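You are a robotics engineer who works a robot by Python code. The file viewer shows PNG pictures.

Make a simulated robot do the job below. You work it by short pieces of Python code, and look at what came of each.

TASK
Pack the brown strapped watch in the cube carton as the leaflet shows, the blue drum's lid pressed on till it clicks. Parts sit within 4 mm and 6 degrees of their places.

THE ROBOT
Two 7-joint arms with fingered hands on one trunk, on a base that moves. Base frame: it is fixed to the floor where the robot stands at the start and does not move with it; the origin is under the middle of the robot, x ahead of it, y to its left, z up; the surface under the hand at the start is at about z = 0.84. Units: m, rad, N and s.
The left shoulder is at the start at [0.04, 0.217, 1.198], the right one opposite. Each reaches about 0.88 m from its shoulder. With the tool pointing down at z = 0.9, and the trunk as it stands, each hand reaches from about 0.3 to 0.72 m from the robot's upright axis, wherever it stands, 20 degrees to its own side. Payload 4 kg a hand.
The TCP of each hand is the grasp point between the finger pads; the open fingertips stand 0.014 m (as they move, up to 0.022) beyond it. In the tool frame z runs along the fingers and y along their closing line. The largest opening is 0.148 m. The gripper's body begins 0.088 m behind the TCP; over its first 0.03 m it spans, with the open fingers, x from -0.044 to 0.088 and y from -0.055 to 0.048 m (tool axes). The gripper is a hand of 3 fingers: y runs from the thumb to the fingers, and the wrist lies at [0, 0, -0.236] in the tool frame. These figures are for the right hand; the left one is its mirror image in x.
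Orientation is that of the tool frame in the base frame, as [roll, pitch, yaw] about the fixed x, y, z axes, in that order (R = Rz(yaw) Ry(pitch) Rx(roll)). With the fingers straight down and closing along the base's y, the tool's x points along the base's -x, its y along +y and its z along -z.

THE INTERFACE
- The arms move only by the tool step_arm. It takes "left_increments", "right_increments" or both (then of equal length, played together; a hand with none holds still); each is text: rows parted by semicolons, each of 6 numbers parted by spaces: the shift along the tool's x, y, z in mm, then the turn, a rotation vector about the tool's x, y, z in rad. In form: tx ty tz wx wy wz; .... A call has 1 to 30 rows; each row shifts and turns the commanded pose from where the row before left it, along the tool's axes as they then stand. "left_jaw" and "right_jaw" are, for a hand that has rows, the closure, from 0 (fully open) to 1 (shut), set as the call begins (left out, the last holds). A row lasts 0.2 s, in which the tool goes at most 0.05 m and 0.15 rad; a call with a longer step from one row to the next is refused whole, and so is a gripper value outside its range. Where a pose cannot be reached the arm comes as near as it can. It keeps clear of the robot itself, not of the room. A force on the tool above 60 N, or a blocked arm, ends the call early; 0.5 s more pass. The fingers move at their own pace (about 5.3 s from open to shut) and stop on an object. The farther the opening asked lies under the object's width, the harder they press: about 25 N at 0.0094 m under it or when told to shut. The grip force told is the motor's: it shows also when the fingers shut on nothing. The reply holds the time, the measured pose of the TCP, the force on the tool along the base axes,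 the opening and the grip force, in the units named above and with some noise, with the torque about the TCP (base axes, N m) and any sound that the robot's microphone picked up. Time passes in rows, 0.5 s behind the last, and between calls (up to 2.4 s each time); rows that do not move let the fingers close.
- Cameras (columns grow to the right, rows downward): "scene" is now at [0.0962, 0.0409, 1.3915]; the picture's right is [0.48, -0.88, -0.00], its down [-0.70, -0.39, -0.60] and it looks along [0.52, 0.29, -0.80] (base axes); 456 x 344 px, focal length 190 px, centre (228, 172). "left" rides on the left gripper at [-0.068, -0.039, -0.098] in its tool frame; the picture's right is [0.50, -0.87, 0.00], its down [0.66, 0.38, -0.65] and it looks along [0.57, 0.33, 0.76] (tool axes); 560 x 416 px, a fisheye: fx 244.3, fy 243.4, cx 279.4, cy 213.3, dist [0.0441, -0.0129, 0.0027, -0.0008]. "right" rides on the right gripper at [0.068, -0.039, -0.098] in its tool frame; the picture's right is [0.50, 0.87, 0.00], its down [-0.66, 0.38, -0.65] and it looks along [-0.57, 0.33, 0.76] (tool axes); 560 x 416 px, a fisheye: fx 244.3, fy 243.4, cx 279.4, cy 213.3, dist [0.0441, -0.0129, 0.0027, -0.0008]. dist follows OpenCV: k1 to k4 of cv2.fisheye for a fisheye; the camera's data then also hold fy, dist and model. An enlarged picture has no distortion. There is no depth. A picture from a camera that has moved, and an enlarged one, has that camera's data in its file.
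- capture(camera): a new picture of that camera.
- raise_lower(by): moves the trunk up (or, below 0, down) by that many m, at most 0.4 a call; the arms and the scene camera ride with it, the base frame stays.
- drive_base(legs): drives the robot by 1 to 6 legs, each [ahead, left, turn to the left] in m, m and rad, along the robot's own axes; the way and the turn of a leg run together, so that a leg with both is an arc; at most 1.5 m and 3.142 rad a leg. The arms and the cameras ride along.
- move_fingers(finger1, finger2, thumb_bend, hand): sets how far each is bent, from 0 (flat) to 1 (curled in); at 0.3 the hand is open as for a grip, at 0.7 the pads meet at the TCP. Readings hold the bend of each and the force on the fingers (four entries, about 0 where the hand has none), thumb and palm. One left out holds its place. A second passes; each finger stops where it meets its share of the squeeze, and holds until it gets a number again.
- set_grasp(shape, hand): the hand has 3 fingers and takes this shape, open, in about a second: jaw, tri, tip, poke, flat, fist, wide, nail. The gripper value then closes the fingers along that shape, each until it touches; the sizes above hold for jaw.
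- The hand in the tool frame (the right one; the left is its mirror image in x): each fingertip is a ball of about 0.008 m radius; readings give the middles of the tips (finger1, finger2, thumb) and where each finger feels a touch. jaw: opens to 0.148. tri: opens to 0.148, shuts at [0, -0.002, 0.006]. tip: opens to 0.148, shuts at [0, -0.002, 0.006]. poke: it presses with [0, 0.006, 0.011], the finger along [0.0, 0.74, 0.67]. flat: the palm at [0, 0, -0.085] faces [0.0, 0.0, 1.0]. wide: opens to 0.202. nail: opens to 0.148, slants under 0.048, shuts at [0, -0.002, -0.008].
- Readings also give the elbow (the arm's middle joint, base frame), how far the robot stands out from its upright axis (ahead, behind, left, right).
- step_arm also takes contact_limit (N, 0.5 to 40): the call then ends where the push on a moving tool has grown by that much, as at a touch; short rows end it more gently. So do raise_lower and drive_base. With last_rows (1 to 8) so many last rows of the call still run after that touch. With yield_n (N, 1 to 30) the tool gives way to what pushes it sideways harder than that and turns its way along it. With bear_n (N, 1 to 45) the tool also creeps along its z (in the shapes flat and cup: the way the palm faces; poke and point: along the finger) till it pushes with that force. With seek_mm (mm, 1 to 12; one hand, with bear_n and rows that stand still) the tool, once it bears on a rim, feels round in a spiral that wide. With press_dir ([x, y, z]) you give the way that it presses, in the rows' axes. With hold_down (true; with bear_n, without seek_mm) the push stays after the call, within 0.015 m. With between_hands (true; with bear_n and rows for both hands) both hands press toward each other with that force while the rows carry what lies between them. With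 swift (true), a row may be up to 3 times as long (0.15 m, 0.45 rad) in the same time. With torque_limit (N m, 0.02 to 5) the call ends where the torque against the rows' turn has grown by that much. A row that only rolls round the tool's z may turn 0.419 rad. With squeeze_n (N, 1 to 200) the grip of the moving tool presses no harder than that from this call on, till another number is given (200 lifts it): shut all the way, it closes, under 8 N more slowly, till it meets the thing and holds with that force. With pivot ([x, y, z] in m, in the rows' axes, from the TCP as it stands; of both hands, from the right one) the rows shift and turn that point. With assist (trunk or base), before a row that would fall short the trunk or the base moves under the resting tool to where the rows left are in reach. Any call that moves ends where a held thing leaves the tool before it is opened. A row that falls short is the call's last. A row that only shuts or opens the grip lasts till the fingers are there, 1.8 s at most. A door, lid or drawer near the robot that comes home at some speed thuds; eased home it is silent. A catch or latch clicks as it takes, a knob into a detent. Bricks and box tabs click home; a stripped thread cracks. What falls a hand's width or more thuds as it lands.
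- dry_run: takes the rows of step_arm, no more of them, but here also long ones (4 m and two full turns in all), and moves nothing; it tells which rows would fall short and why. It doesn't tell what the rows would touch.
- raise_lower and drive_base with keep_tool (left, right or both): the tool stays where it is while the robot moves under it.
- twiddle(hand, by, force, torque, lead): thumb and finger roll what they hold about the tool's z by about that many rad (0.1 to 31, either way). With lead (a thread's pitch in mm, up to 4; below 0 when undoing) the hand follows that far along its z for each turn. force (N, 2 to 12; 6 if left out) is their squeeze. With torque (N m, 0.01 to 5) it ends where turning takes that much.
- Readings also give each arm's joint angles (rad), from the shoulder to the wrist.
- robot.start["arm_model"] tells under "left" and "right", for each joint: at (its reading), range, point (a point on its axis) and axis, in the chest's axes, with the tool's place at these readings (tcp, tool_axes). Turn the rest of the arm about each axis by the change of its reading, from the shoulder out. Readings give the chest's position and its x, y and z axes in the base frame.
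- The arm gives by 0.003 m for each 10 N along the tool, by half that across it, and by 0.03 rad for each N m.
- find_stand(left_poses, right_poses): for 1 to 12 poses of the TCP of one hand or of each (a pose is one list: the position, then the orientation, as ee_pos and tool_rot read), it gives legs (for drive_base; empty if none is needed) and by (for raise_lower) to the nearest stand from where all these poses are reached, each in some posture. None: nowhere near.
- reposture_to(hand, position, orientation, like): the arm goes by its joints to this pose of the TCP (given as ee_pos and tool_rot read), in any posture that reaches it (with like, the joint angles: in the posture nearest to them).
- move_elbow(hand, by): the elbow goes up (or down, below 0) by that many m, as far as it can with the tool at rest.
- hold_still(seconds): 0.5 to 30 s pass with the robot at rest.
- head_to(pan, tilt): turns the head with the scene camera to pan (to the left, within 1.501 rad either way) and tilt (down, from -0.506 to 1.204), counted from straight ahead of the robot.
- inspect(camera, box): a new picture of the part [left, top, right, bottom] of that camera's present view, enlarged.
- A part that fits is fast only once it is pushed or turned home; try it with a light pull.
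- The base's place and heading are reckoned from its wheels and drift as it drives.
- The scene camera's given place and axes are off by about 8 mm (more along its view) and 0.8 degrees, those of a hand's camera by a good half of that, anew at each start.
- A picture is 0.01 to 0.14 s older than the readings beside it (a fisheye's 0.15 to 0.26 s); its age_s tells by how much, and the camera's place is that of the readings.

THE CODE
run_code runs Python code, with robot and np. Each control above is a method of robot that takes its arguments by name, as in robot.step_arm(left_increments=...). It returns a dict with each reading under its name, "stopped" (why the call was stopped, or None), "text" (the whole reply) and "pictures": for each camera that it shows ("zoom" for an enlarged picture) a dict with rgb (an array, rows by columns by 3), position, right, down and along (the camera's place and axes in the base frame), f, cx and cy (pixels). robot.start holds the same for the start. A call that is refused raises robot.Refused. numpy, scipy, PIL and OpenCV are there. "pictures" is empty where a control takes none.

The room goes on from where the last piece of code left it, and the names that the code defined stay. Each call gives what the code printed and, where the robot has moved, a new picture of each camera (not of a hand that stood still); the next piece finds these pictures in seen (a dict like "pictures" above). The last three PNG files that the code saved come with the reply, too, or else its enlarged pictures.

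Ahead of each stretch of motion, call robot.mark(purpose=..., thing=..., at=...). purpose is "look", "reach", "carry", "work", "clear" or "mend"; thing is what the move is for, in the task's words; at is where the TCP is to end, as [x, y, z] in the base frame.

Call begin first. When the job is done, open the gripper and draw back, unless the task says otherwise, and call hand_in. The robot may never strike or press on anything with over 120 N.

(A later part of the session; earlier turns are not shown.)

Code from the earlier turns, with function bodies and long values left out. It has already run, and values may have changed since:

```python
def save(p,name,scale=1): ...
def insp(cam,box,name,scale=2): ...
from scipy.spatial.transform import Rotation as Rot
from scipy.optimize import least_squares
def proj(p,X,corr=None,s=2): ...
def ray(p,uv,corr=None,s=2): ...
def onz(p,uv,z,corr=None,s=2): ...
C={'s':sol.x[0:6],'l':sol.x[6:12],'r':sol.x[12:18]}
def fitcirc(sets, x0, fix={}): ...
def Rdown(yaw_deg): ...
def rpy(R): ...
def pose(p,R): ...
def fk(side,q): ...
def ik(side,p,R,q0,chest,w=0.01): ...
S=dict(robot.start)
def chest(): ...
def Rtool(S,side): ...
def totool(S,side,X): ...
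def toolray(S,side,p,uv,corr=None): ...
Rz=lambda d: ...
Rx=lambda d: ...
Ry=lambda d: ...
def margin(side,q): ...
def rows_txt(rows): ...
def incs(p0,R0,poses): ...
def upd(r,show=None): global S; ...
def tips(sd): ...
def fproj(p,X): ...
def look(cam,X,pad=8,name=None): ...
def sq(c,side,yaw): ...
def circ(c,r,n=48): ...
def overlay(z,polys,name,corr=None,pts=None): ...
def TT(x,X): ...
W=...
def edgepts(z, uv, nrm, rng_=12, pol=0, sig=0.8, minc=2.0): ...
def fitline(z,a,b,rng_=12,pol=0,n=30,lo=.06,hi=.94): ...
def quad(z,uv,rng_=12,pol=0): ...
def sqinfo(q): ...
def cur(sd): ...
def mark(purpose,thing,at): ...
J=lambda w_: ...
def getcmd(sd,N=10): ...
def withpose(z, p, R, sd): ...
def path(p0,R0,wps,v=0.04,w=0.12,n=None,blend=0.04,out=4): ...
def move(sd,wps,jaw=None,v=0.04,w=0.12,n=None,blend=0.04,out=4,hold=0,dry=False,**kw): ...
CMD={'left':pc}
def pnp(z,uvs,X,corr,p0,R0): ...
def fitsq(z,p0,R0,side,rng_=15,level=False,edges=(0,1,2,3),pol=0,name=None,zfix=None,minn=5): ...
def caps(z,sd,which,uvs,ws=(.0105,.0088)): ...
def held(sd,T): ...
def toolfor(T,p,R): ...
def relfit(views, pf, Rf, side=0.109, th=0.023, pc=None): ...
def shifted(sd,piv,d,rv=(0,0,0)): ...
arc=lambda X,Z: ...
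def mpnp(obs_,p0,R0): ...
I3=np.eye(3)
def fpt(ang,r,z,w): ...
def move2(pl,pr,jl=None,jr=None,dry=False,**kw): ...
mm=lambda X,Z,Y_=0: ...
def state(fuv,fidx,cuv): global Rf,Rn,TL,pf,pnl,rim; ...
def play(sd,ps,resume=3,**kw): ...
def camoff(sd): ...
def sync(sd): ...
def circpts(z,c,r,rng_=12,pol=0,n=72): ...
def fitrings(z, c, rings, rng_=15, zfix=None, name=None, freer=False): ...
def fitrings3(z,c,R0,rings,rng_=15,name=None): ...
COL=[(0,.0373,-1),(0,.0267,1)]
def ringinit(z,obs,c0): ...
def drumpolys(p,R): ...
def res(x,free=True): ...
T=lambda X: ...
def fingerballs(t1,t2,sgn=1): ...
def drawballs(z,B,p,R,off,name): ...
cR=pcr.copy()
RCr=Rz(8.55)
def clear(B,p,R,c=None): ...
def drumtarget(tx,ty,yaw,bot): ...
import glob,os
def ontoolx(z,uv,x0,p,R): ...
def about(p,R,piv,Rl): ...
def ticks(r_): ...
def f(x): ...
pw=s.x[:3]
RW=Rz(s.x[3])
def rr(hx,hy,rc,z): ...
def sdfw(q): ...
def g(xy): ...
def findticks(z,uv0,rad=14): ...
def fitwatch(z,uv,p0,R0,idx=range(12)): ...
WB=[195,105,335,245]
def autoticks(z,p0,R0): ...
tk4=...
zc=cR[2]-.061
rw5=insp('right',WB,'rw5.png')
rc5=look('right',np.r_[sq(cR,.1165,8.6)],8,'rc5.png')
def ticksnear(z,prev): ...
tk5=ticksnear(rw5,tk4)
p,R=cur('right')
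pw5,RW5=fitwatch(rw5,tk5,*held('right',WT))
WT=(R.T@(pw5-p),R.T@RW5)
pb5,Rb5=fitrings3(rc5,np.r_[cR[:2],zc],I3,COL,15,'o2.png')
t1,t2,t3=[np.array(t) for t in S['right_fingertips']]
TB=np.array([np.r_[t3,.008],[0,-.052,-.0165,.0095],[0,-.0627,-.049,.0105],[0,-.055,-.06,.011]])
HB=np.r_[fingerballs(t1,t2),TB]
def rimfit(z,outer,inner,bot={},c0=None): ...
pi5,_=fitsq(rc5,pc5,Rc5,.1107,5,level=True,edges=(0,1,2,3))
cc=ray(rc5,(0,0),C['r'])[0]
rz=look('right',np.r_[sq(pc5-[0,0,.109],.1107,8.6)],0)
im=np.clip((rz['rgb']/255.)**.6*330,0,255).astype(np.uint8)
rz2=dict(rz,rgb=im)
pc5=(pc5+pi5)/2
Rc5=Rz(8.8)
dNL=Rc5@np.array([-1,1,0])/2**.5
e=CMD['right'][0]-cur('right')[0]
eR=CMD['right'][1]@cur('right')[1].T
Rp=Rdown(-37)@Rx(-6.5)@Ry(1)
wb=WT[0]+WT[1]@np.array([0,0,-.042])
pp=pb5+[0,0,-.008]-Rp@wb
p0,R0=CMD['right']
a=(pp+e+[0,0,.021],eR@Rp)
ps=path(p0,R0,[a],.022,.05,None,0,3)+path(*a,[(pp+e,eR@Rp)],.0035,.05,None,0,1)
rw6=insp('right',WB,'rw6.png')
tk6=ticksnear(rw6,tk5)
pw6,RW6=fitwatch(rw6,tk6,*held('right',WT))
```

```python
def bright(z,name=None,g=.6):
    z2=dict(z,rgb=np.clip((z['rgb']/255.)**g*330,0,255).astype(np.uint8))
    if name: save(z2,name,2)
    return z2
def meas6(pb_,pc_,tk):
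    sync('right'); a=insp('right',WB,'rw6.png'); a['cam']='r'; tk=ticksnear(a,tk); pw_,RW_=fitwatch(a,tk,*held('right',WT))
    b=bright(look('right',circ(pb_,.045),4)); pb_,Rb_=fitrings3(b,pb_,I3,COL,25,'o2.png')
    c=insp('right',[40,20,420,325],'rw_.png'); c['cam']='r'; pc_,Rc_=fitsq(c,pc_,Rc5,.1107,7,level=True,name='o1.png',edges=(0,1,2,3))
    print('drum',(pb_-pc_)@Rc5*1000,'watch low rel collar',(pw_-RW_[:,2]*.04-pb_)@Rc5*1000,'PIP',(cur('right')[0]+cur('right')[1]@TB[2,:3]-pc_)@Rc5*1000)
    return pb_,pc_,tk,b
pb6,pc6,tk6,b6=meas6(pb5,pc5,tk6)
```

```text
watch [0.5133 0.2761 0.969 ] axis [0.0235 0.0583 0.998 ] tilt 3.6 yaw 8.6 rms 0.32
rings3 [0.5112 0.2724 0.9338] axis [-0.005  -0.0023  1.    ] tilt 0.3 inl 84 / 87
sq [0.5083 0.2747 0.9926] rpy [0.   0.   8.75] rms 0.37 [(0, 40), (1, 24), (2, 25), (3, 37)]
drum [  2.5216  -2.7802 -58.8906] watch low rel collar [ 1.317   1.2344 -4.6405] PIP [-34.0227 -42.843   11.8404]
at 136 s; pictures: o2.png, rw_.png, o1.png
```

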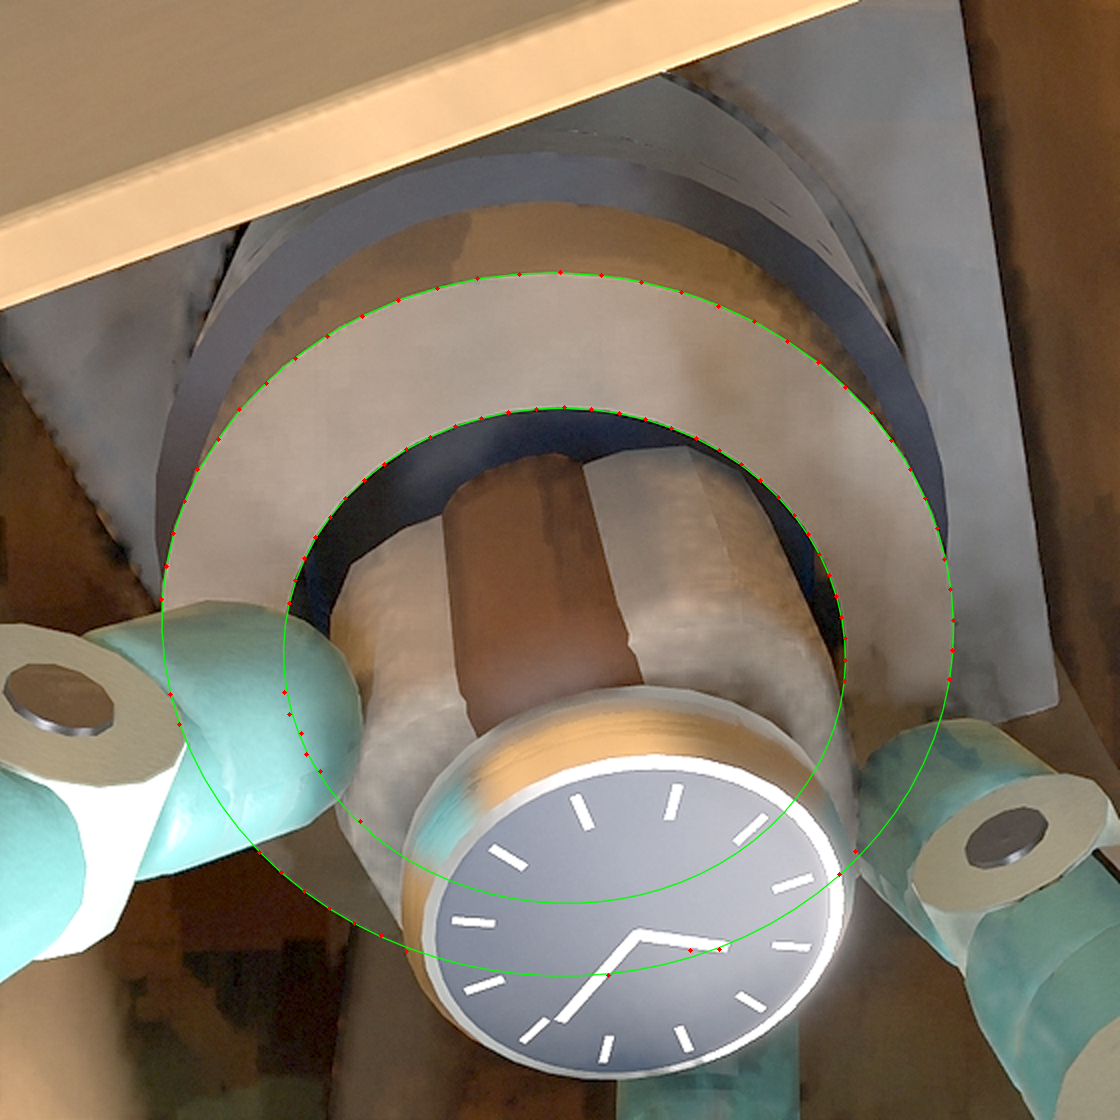

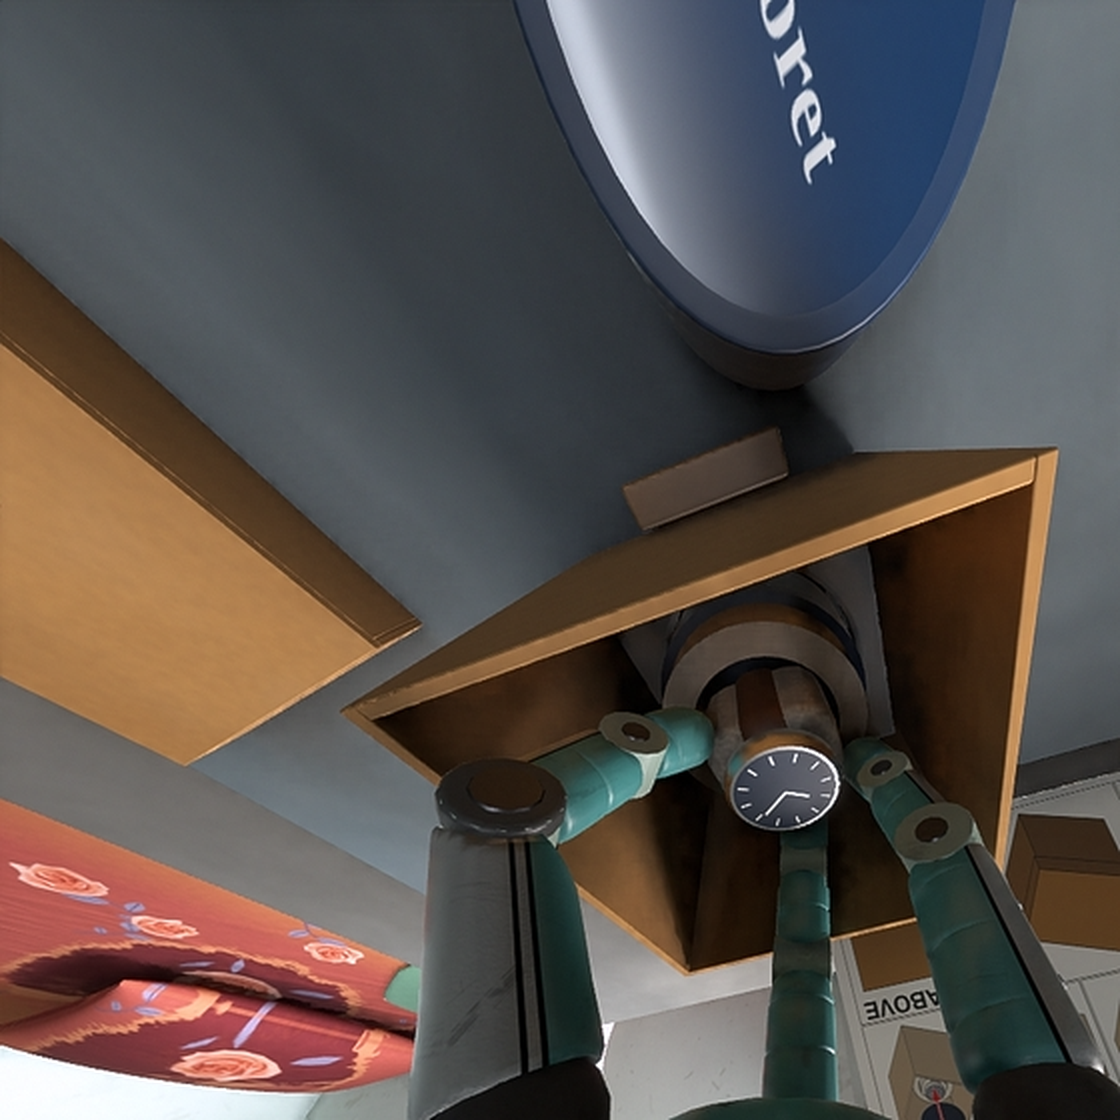

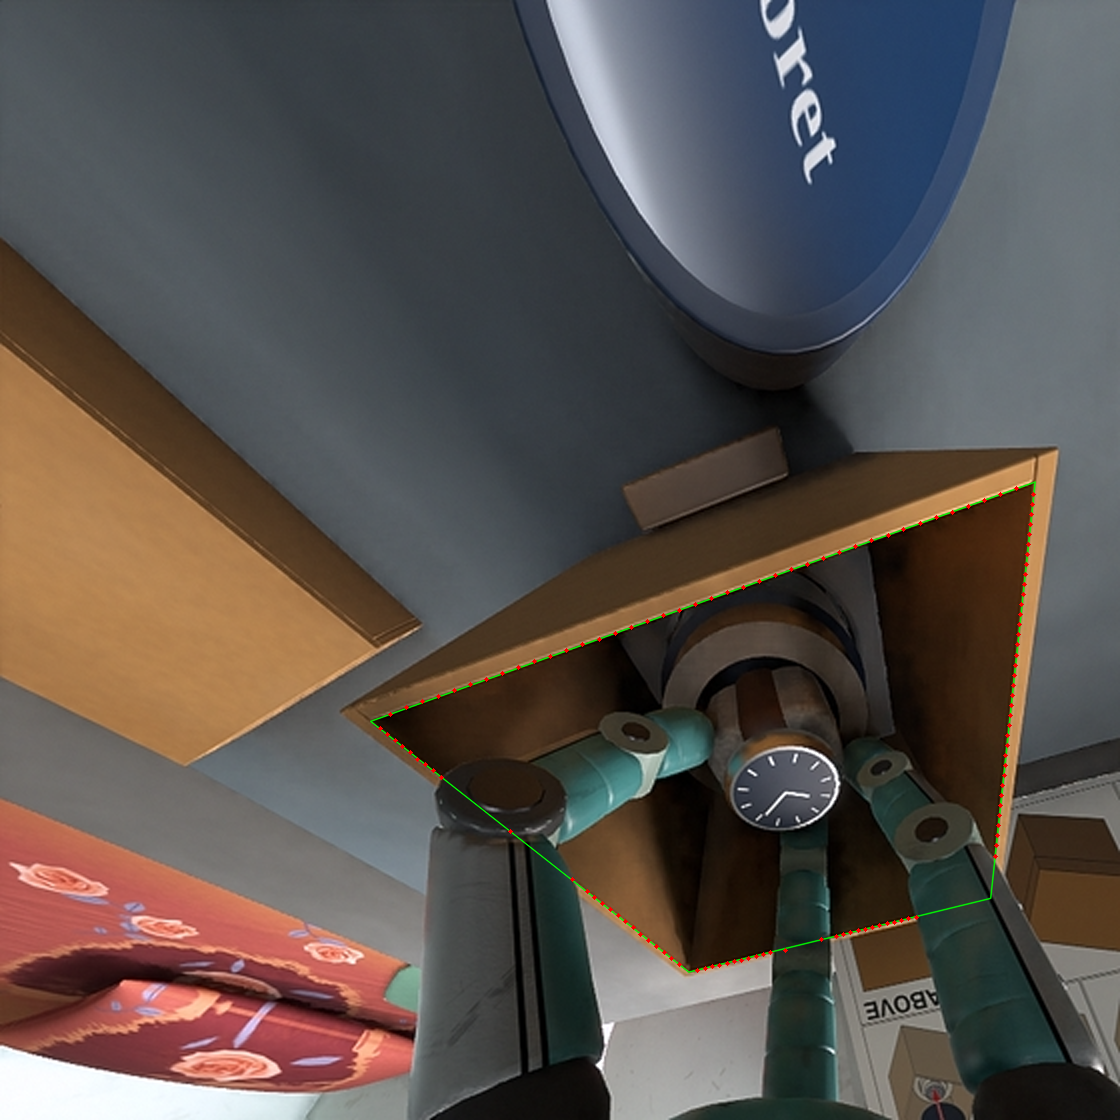

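```python
p0,R0=CMD['right']
mark('carry','brown strapped watch',p0+mm(-5.6,-6.5,3.5))
ps=path(p0,R0,[(p0+mm(-2,-6,-.3),R0),(p0+mm(-5.6,-6.5,3.5),R0)],.002,.05,None,.001,1)
r=play('right',ps+[ps[-1]]*2,resume=0)
pb6,pc6,tk6,b6=meas6(pb6+dNL*.001,pc6,tk6)
sb=look('scene',np.r_[sq(W['carton'],.1165,8.6)],4,'sb.png'); overlay(b6,[circ(pb6,.0373,72)],'o2.png',C['r'])
```

```text
left_mean force : [-0.22, 0.03, 0.12]
right_mean force : [0.07, -0.05, -0.48]
right_touch : [[0.0103, 0.0117, 0.0143], [-0.0114, 0.0045, 0.0133], [-0.0005, -0.0336, 0.0061]]
right joints allow a turn about the tool's z of : [0.349, -6.109]
t=138.1 right pos [0.5141, 0.2822, 0.9567] yaw -37.38 z [ 0.057  0.101 -0.993] F [-0.1, 0.2, -0.3] M [0.01, -0.01, -0.01] w 0.044 grip 5.8 ff [4.2, 1.6, 0.0, 0.1, 4.9, 0.0]
   meas-target [-0.0001 -0.001  -0.0006]
watch [0.5067 0.2772 0.9629] axis [0.023  0.0601 0.9979] tilt 3.7 yaw 8.5 rms 0.30
rings3 [0.5093 0.2745 0.9341] axis [-0.0008  0.004   1.    ] tilt 0.2 inl 86 / 94
sq [0.5077 0.2753 0.9931] rpy [0.   0.   8.74] rms 0.43 [(0, 40), (1, 23), (2, 27), (3, 36)]
drum [  1.4118  -1.0287 -59.0102] watch low rel collar [ -3.372    0.7743 -11.1232] PIP [-39.8847 -41.3532   5.3017]
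at 138 s; pictures: scene, right, o1.png, sb.png, o2.png
```

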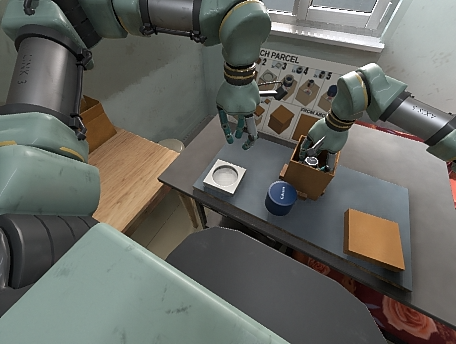

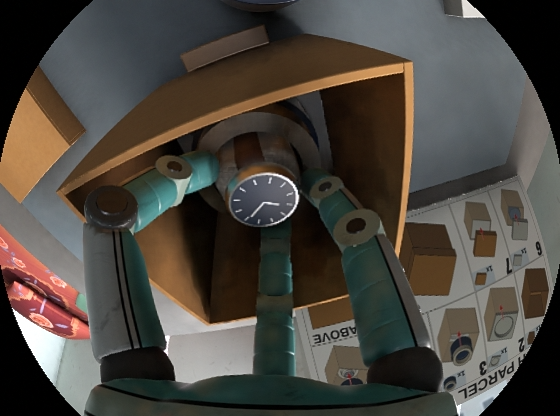

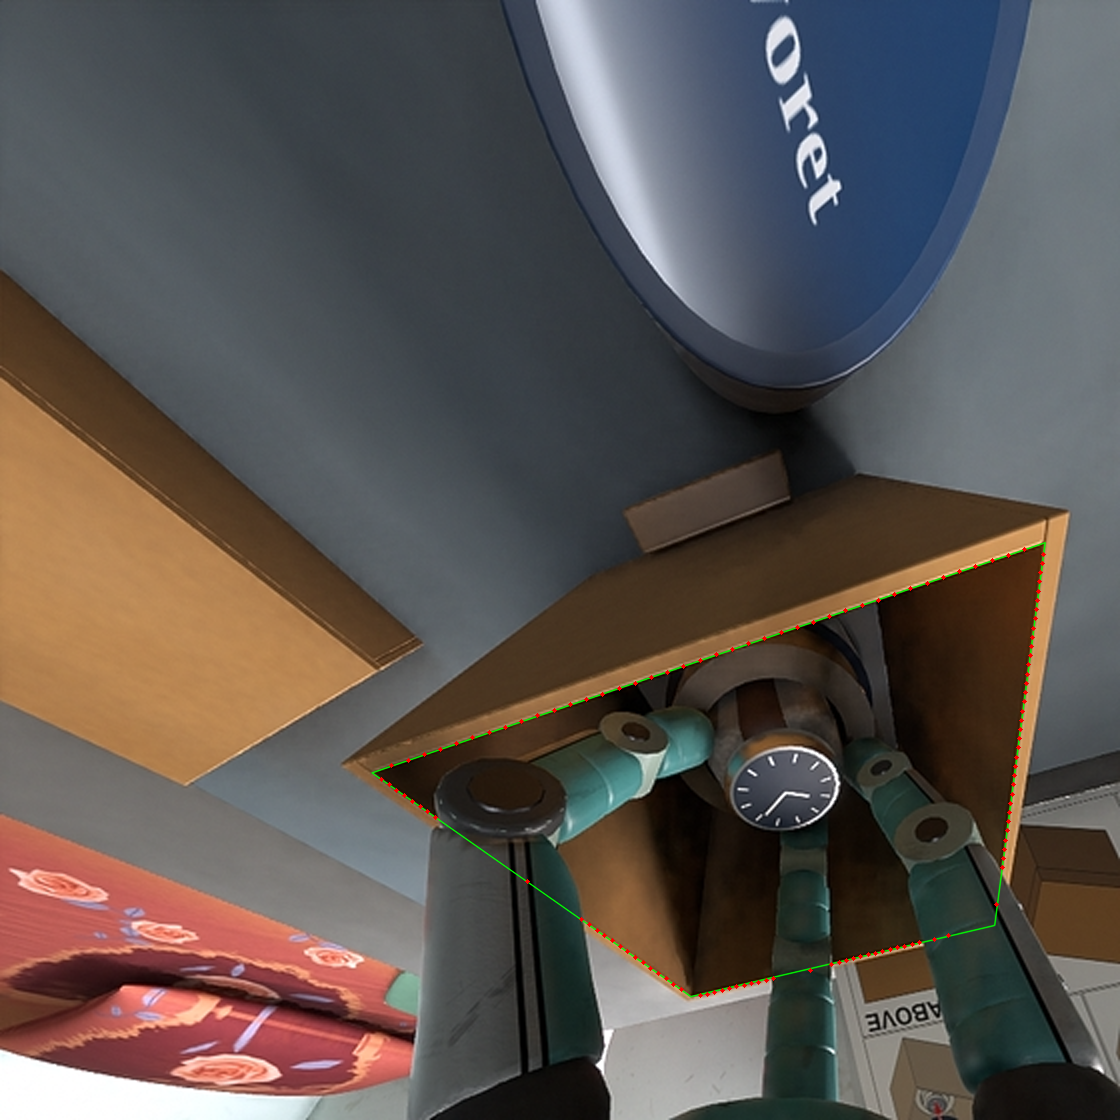

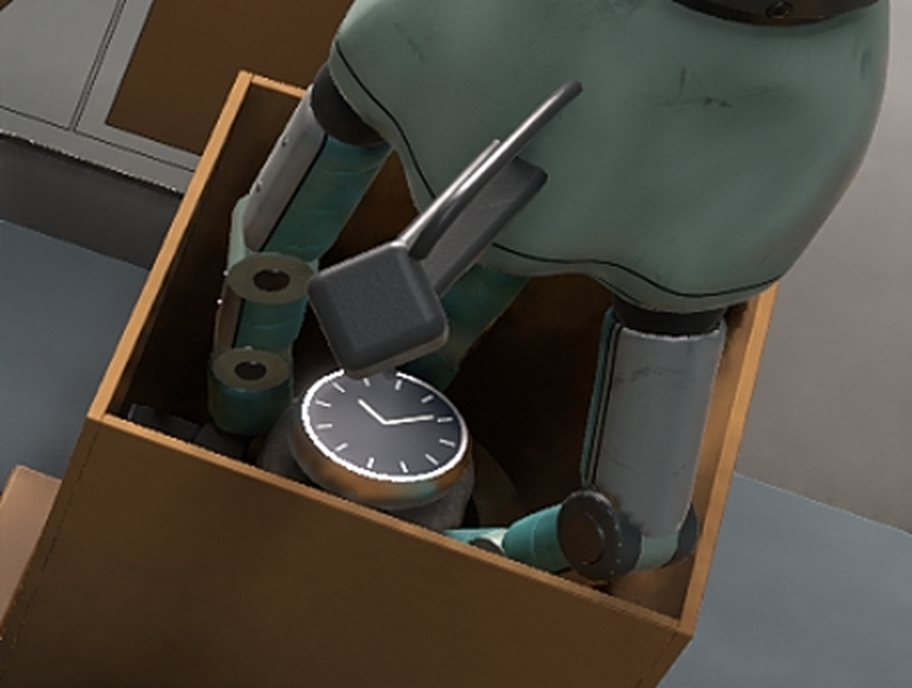

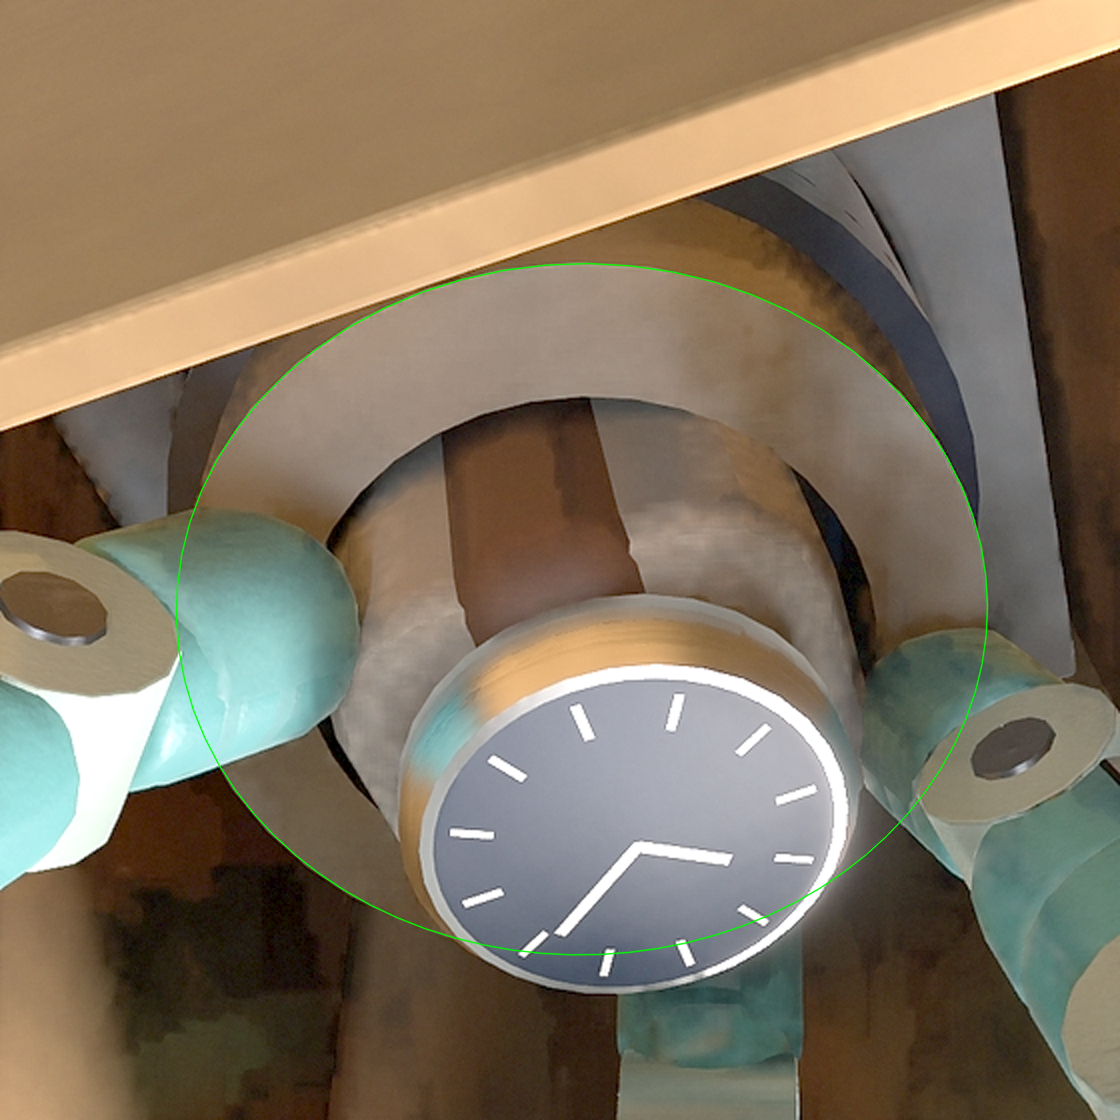

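```python
p0,R0=CMD['right']
mark('carry','brown strapped watch',p0+mm(3.8,-.5,1.7))
r=play('right',path(p0,R0,[(p0+mm(3.8,-.5,1.7),R0)],n=2,blend=0,out=0),resume=0)
mark('clear','brown strapped watch',CMD['right'][0])
r=upd(robot.move_fingers(thumb_bend=0.465,hand='right'),'right'); print(S['right_fingertips']); sync('right')
rw7=insp('right',WB,'rw7.png'); rw7['cam']='r'; print(autoticks(rw7,pw,RW))
sb=look('scene',np.r_[sq(W['carton'],.1165,8.6)],4,'sb.png')
```

```text
right_touch : [[0.0116, 0.0121, 0.0135], [-0.0114, 0.0046, 0.0145], [0.0002, -0.0338, 0.0055]]
right joints allow a turn about the tool's z of : [0.349, -6.109]
t=138.9 right pos [0.5185, 0.2854, 0.9556] yaw -37.38 z [ 0.055  0.099 -0.994] F [-0.3, 0.2, -0.1] M [-0.03, -0.01, -0.02] w 0.044 grip 5.5 ff [4.1, 1.6, 0.0, 0.0, 5.2, 0.0]
   meas-target [ 0.0008 -0.0001 -0.0012]
left_mean force : [-0.1, 0.24, 0.18]
right_mean force : [0.1, -0.06, -0.07]
right_touch : [[0.0071, 0.0029, 0.0126], None, None]
t=139.7 right pos [0.5186, 0.2855, 0.9556] yaw -37.38 z [ 0.057  0.101 -0.993] F [0.3, 0.2, -0.3] M [-0.02, 0.03, 0.0] w 0.0491 grip 0.5 ff [0.3, 0.2, 0.0, 0.0, 0.0, 0.0]
[[0.0104, 0.0102, 0.0135], [-0.0135, 0.0084, 0.014], [-0.0006, -0.0526, 0.004]]
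[((np.float64(432.5), np.float64(568.3)), 508), ((np.float64(321.8), np.float64(569.9)), 561), ((np.float64(529.8), np.float64(610.7)), 463), ((np.float64(236.0), np.float64(616.8)), 481), ((np.float64(586.8), np.float64(682.9)), 464), ((np.float64(199.3), np.float64(691.1)), 399), ((np.float64(589.6), np.float64(760.9)), 369), ((np.float64(217.5), np.float64(769.3)), 398), ((np.float64(544.5), np.float64(824.9)), 334), ((np.float64(281.7), np.float64(831.4)), 294), ((np.float64(464.6), np.float64(861.3)), 316), ((np.float64(370.5), np.float64(863.2)), 252)]
at 140 s; pictures: scene, right, rw7.png, sb.png
```

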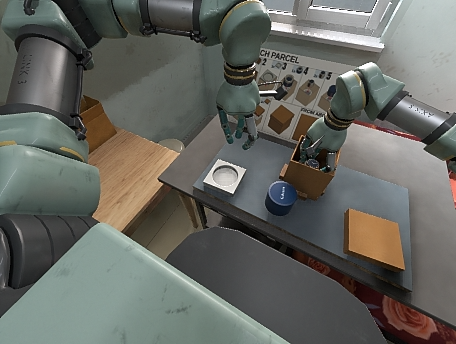

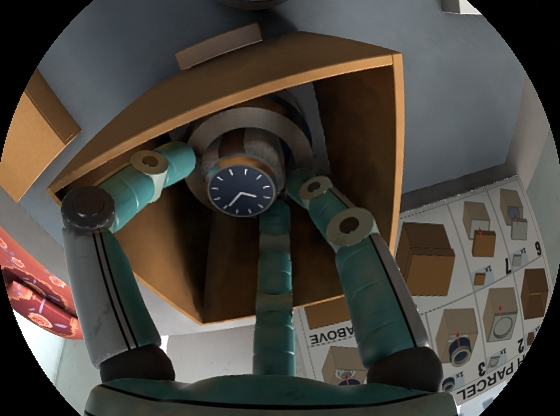

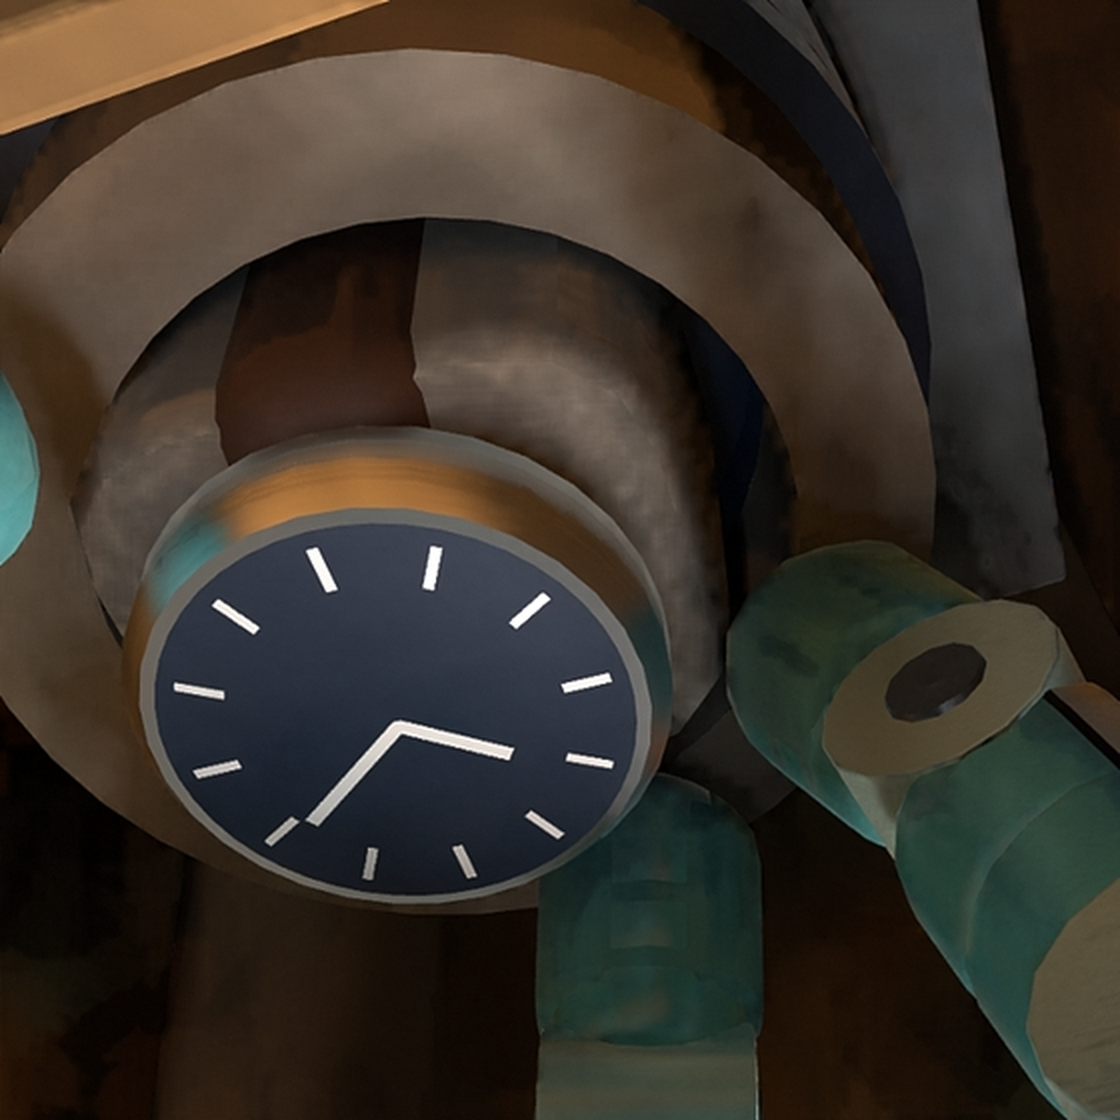

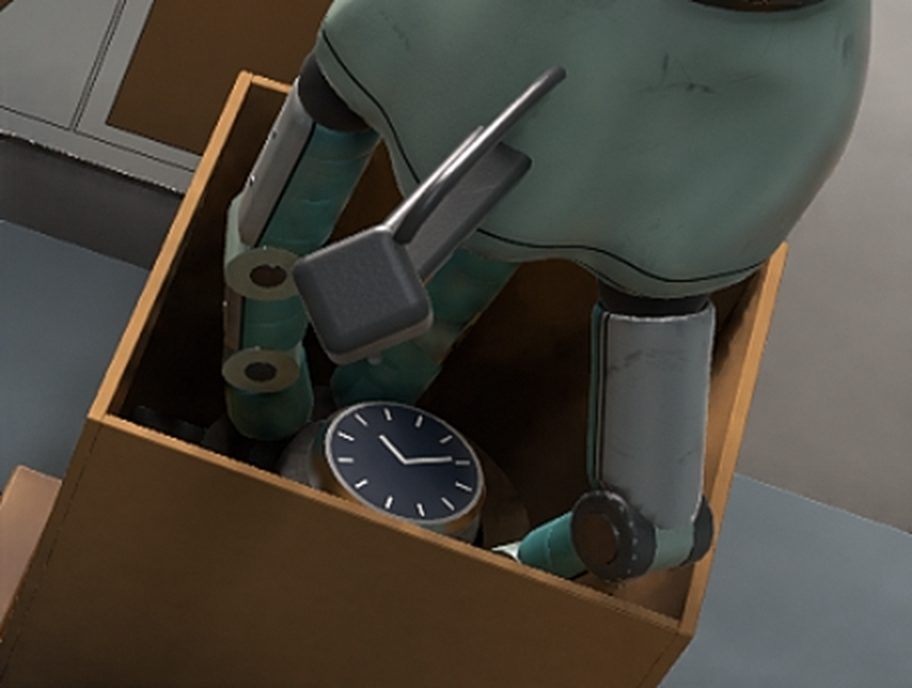

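```python
tk7=np.array([(464.6,861.3),(370.5,863.2),(281.7,831.4),(217.5,769.3),(199.3,691.1),(236,616.8),(321.8,569.9),(432.5,568.3),(529.8,610.7),(586.8,682.9),(589.6,760.9),(544.5,824.9)])
pb7,pc7,tk7,b7=meas6(pb6,pc6,tk7)
pw7,RW7=fitwatch(rw7,tk7,pw6,RW6); print('top rel collar',(pw7-pb7)@Rc5*1000)
overlay(b7,[circ(pb7,.0373,72)],'o2.png',C['r']); os.remove('o1.png'); os.remove('rw_.png'); os.remove('rw6.png')
```

```text
watch [0.507  0.2709 0.9533] axis [ 0.0142 -0.0752  0.9971] tilt 4.4 yaw 7.7 rms 0.28
rings3 [0.509  0.2745 0.9316] axis [-0.0004 -0.0041  1.    ] tilt 0.2 inl 90 / 95
sq [0.5087 0.275  0.9916] rpy [0.   0.   8.63] rms 1.27 [(0, 40), (1, 19), (2, 27), (3, 35)]
drum [  0.2123  -0.5168 -59.9741] watch low rel collar [ -2.6499  -0.1557 -18.1994] PIP [-36.7344 -37.3291   3.4666]
watch [0.507  0.2709 0.9533] axis [ 0.0142 -0.0752  0.9971] tilt 4.4 yaw 7.7 rms 0.28
top rel collar [-2.5473 -3.2163 21.6832]
at 140 s; pictures: o2.png
```

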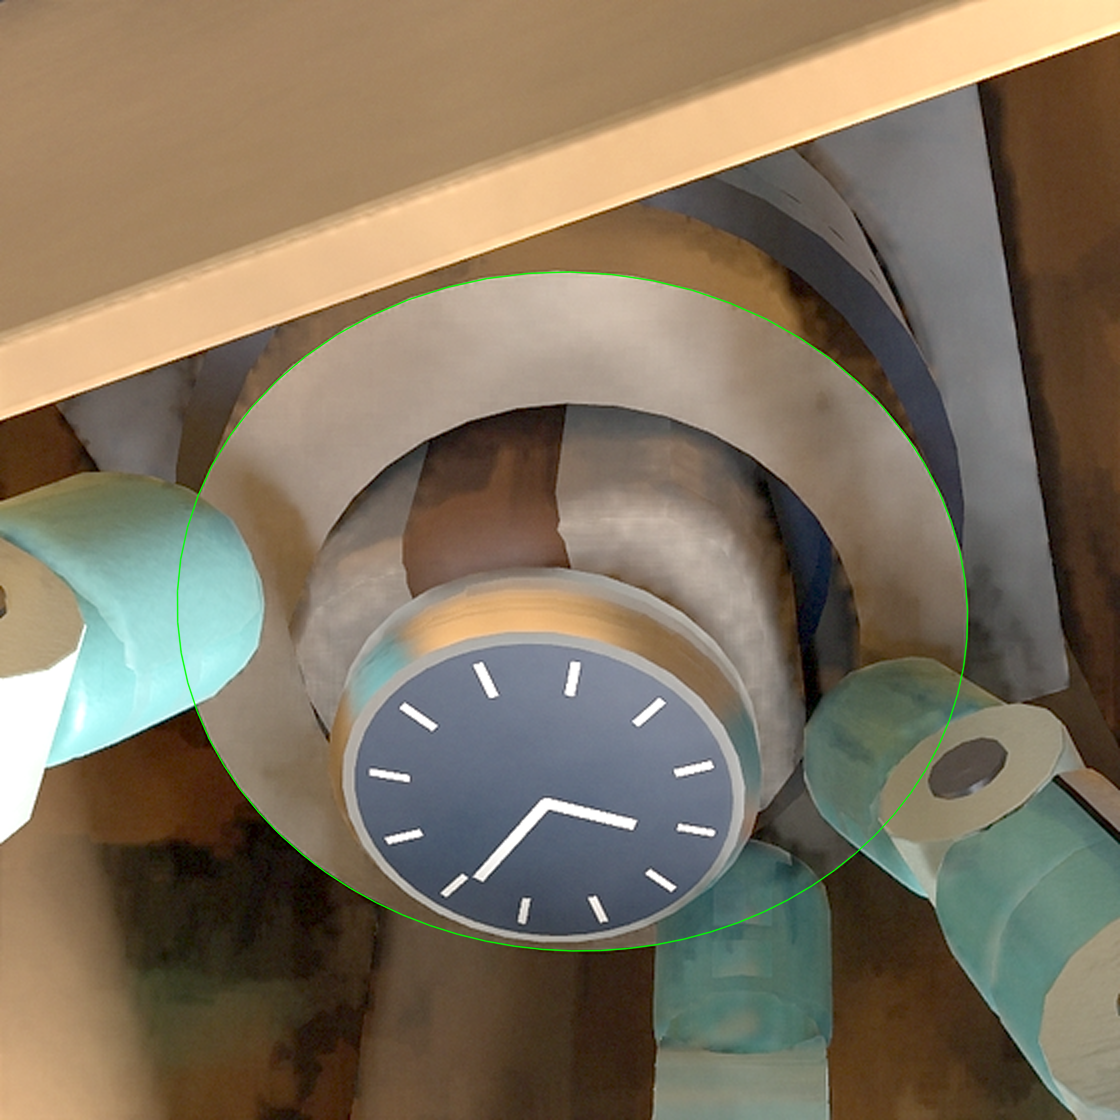

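```python
a=insp('right',[395,290,535,416],'a.png')
b=insp('scene',[285,60,362,125],'b.png')
pl=np.array([.379,.30,.923])
sl=look('scene',np.r_[circ(pl,.045),circ(pl-[0,0,.066],.045)],3,'sl.png')
```

```text
at 140 s; pictures: a.png, b.png, sl.png
```

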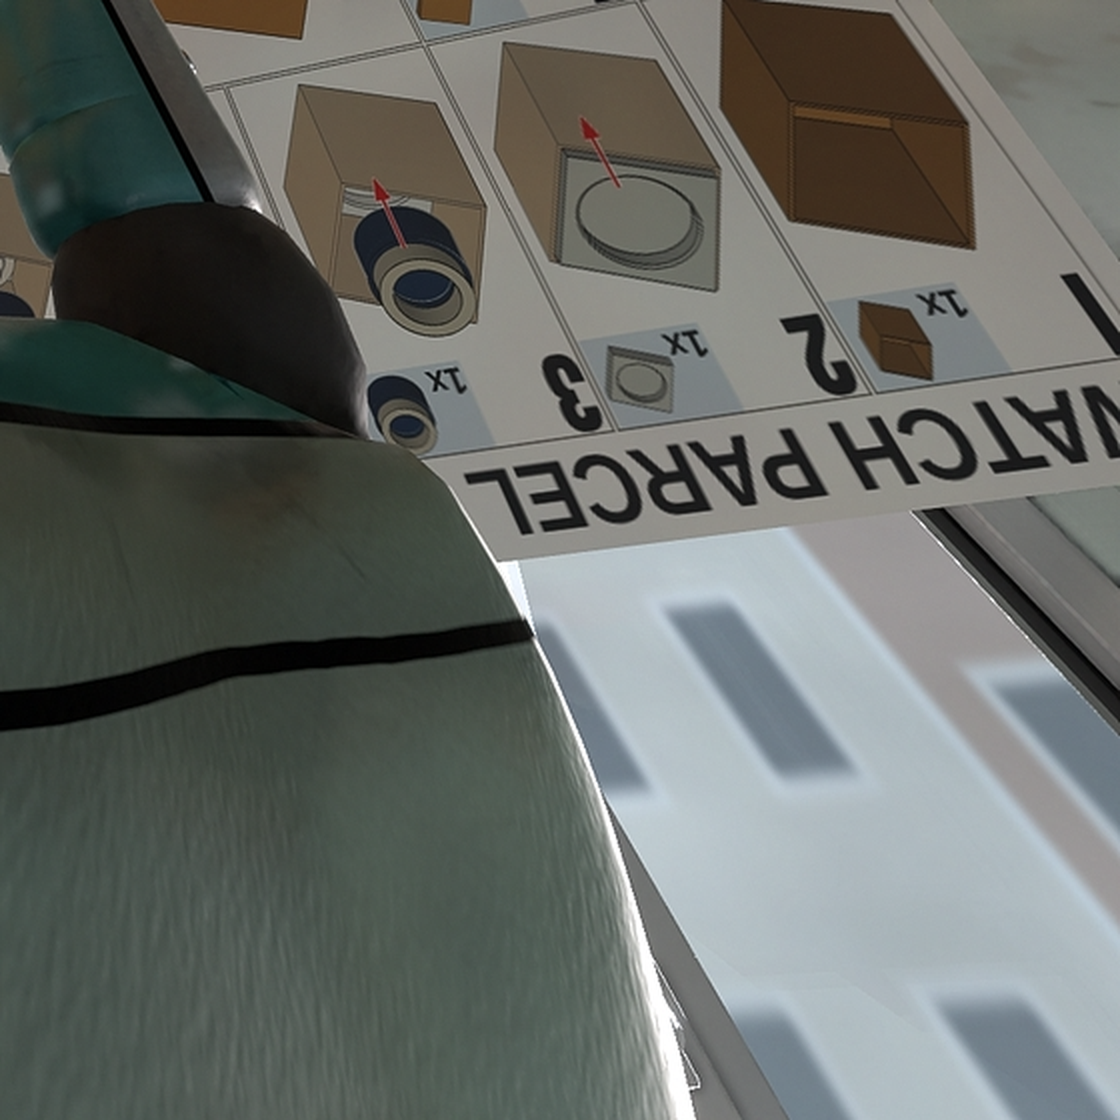

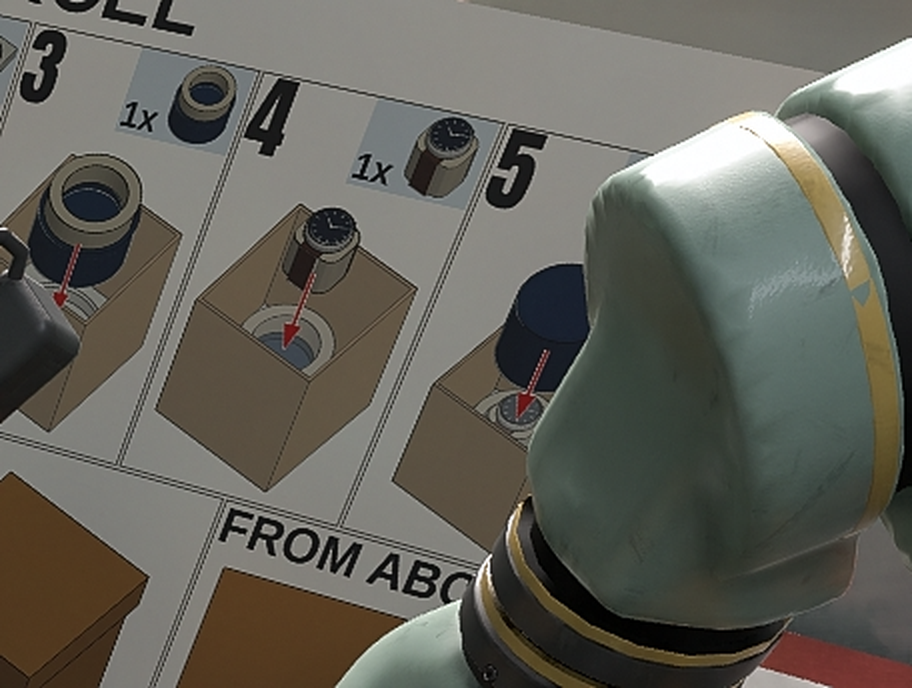

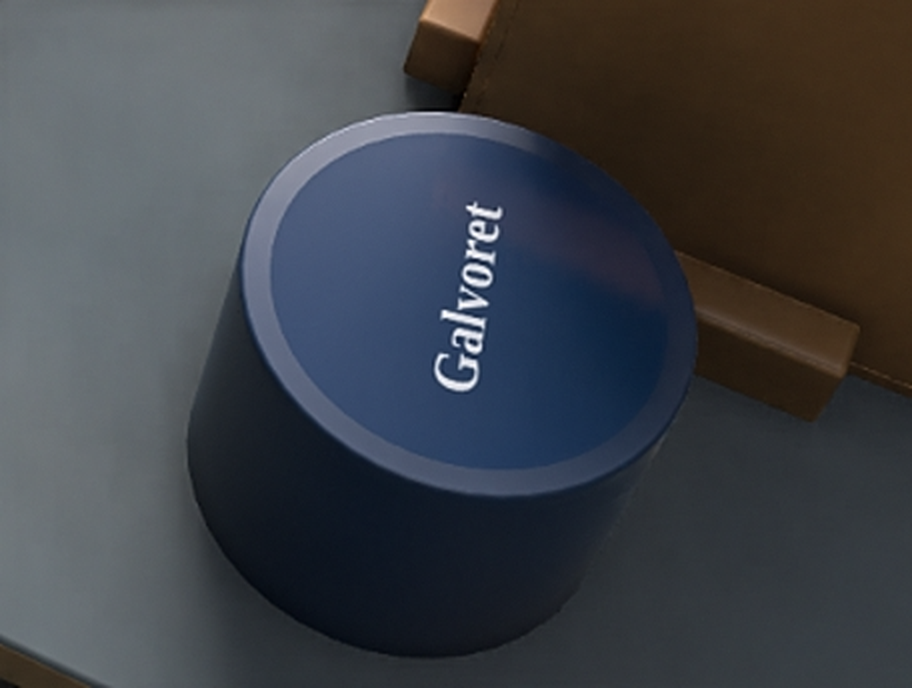

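```python
pB=np.array([.353,.491,.880]); sync('left')
lB=look('left',sq(pB,.1072,11.3),10); pB,RB=fitsq(lB,pB,Rz(11.3),.1072,25,level=True,name='o1.png')
print(cur('left'),CMD.get('left'))
LID=[(0,.0405,0)]
pls,_=fitrings3(sl,pl,I3,[(0,.036,0)],20,'o2.png')
```

```text
sq [0.3586 0.4899 0.8854] rpy [ 0.    0.   11.43] rms 0.41 [(0, 40), (1, 40), (2, 40), (3, 27)]
(array([0.3704, 0.4573, 1.0628]), array([[-0.9391,  0.3436,  0.0002],
       [ 0.3436,  0.9391,  0.003 ],
       [ 0.0009,  0.0029, -1.    ]])) (array([0.37, 0.46, 1.06]), array([[-0.9397,  0.342 , -0.    ],
       [ 0.342 ,  0.9397,  0.    ],
       [ 0.    , -0.    , -1.    ]]))
rings3 [0.3713 0.2984 0.9337] axis [-0.0524  0.0817  0.9953] tilt 5.6 inl 34 / 48
at 140 s; pictures: o1.png, o2.png
```

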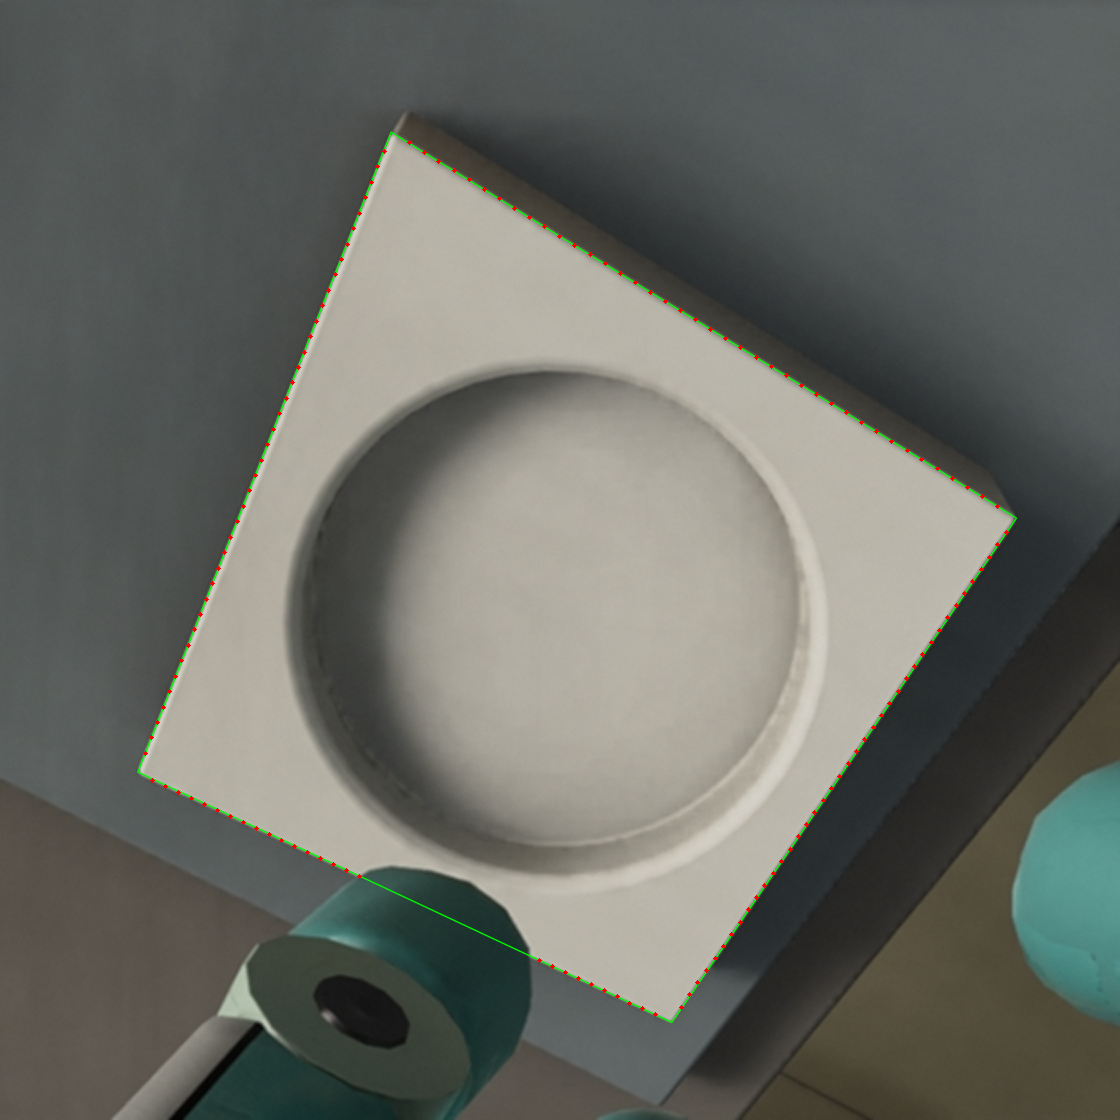

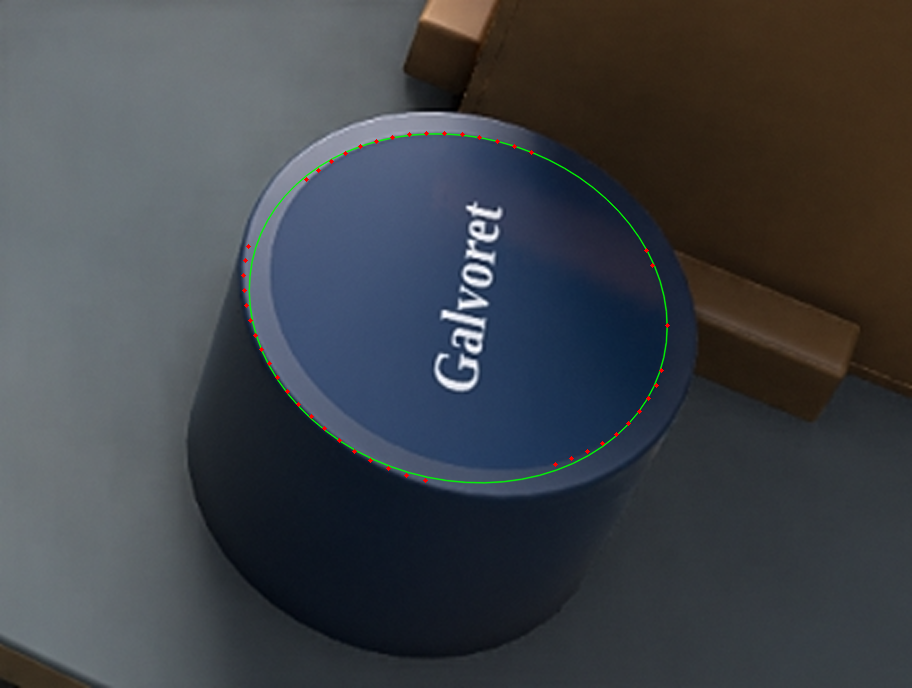

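```python
p0,R0=CMD['right']
a=(p0+mm(0,1,3.2),R0)
ptop=np.array([.497,.288,1.045])
pr_=path(p0,R0,[a],n=2,blend=0,out=0)+[(a[0]+[0,0,.006],R0)]+path(a[0]+[0,0,.006],R0,[(a[0]+[0,0,.072],R0),(ptop,Rdown(-25)@Rx(-7))],.025,.1,None,.01,3)
RgB=Rdown(0)@Rx(-8.5); pBc=np.array([.357,.4905,.8765])
pgB=pBc-RgB@np.array([0,-.0175,.011])
pl_=path(*CMD['left'],[(pgB+[0,0,.05],RgB)],n=len(pr_),blend=0,out=3); print(len(pr_),len(pl_),pgB)
mark('clear','brown strapped watch',ptop)
r=move2(pl_+[pl_[-1]],pr_+[pr_[-1]]); sync('right'); sync('left'); print(S['right_fingertips'])
rc8=look('right',np.r_[sq(cR,.1165,8.6)],8,'rc8.png')
```

```text
11 11 [0.357  0.5062 0.89  ]
left joints allow a turn about the tool's z of : [2.094, -4.538]
right joints allow a turn about the tool's z of : [0.524, -5.76]
t=142.5 left pos [0.3563, 0.5063, 0.9401] yaw -0.07 z [ 0.002  0.152 -0.988] F [0.2, 0.4, 0.1] M [0.02, -0.02, -0.04] w 0.0373 grip 0.1 ff [0.0, 0.0, 0.1, 0.1, 0.0, 0.0]
t=142.5 right pos [0.4967, 0.2877, 1.0452] yaw -25.08 z [ 0.051  0.111 -0.992] F [0.2, -0.3, 0.2] M [0.0, 0.01, 0.01] w 0.0491 grip 0.0 ff [0.1, 0.0, 0.1, 0.0, 0.1, 0.0]
   rows 12 [-0.0007  0.0001  0.0001] [-0.0003 -0.0003  0.0002]
[[0.0113, 0.0089, 0.0138], [-0.0128, 0.0069, 0.0142], [-0.0006, -0.0526, 0.004]]
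at 142 s; pictures: scene, right, left, rc8.png
```

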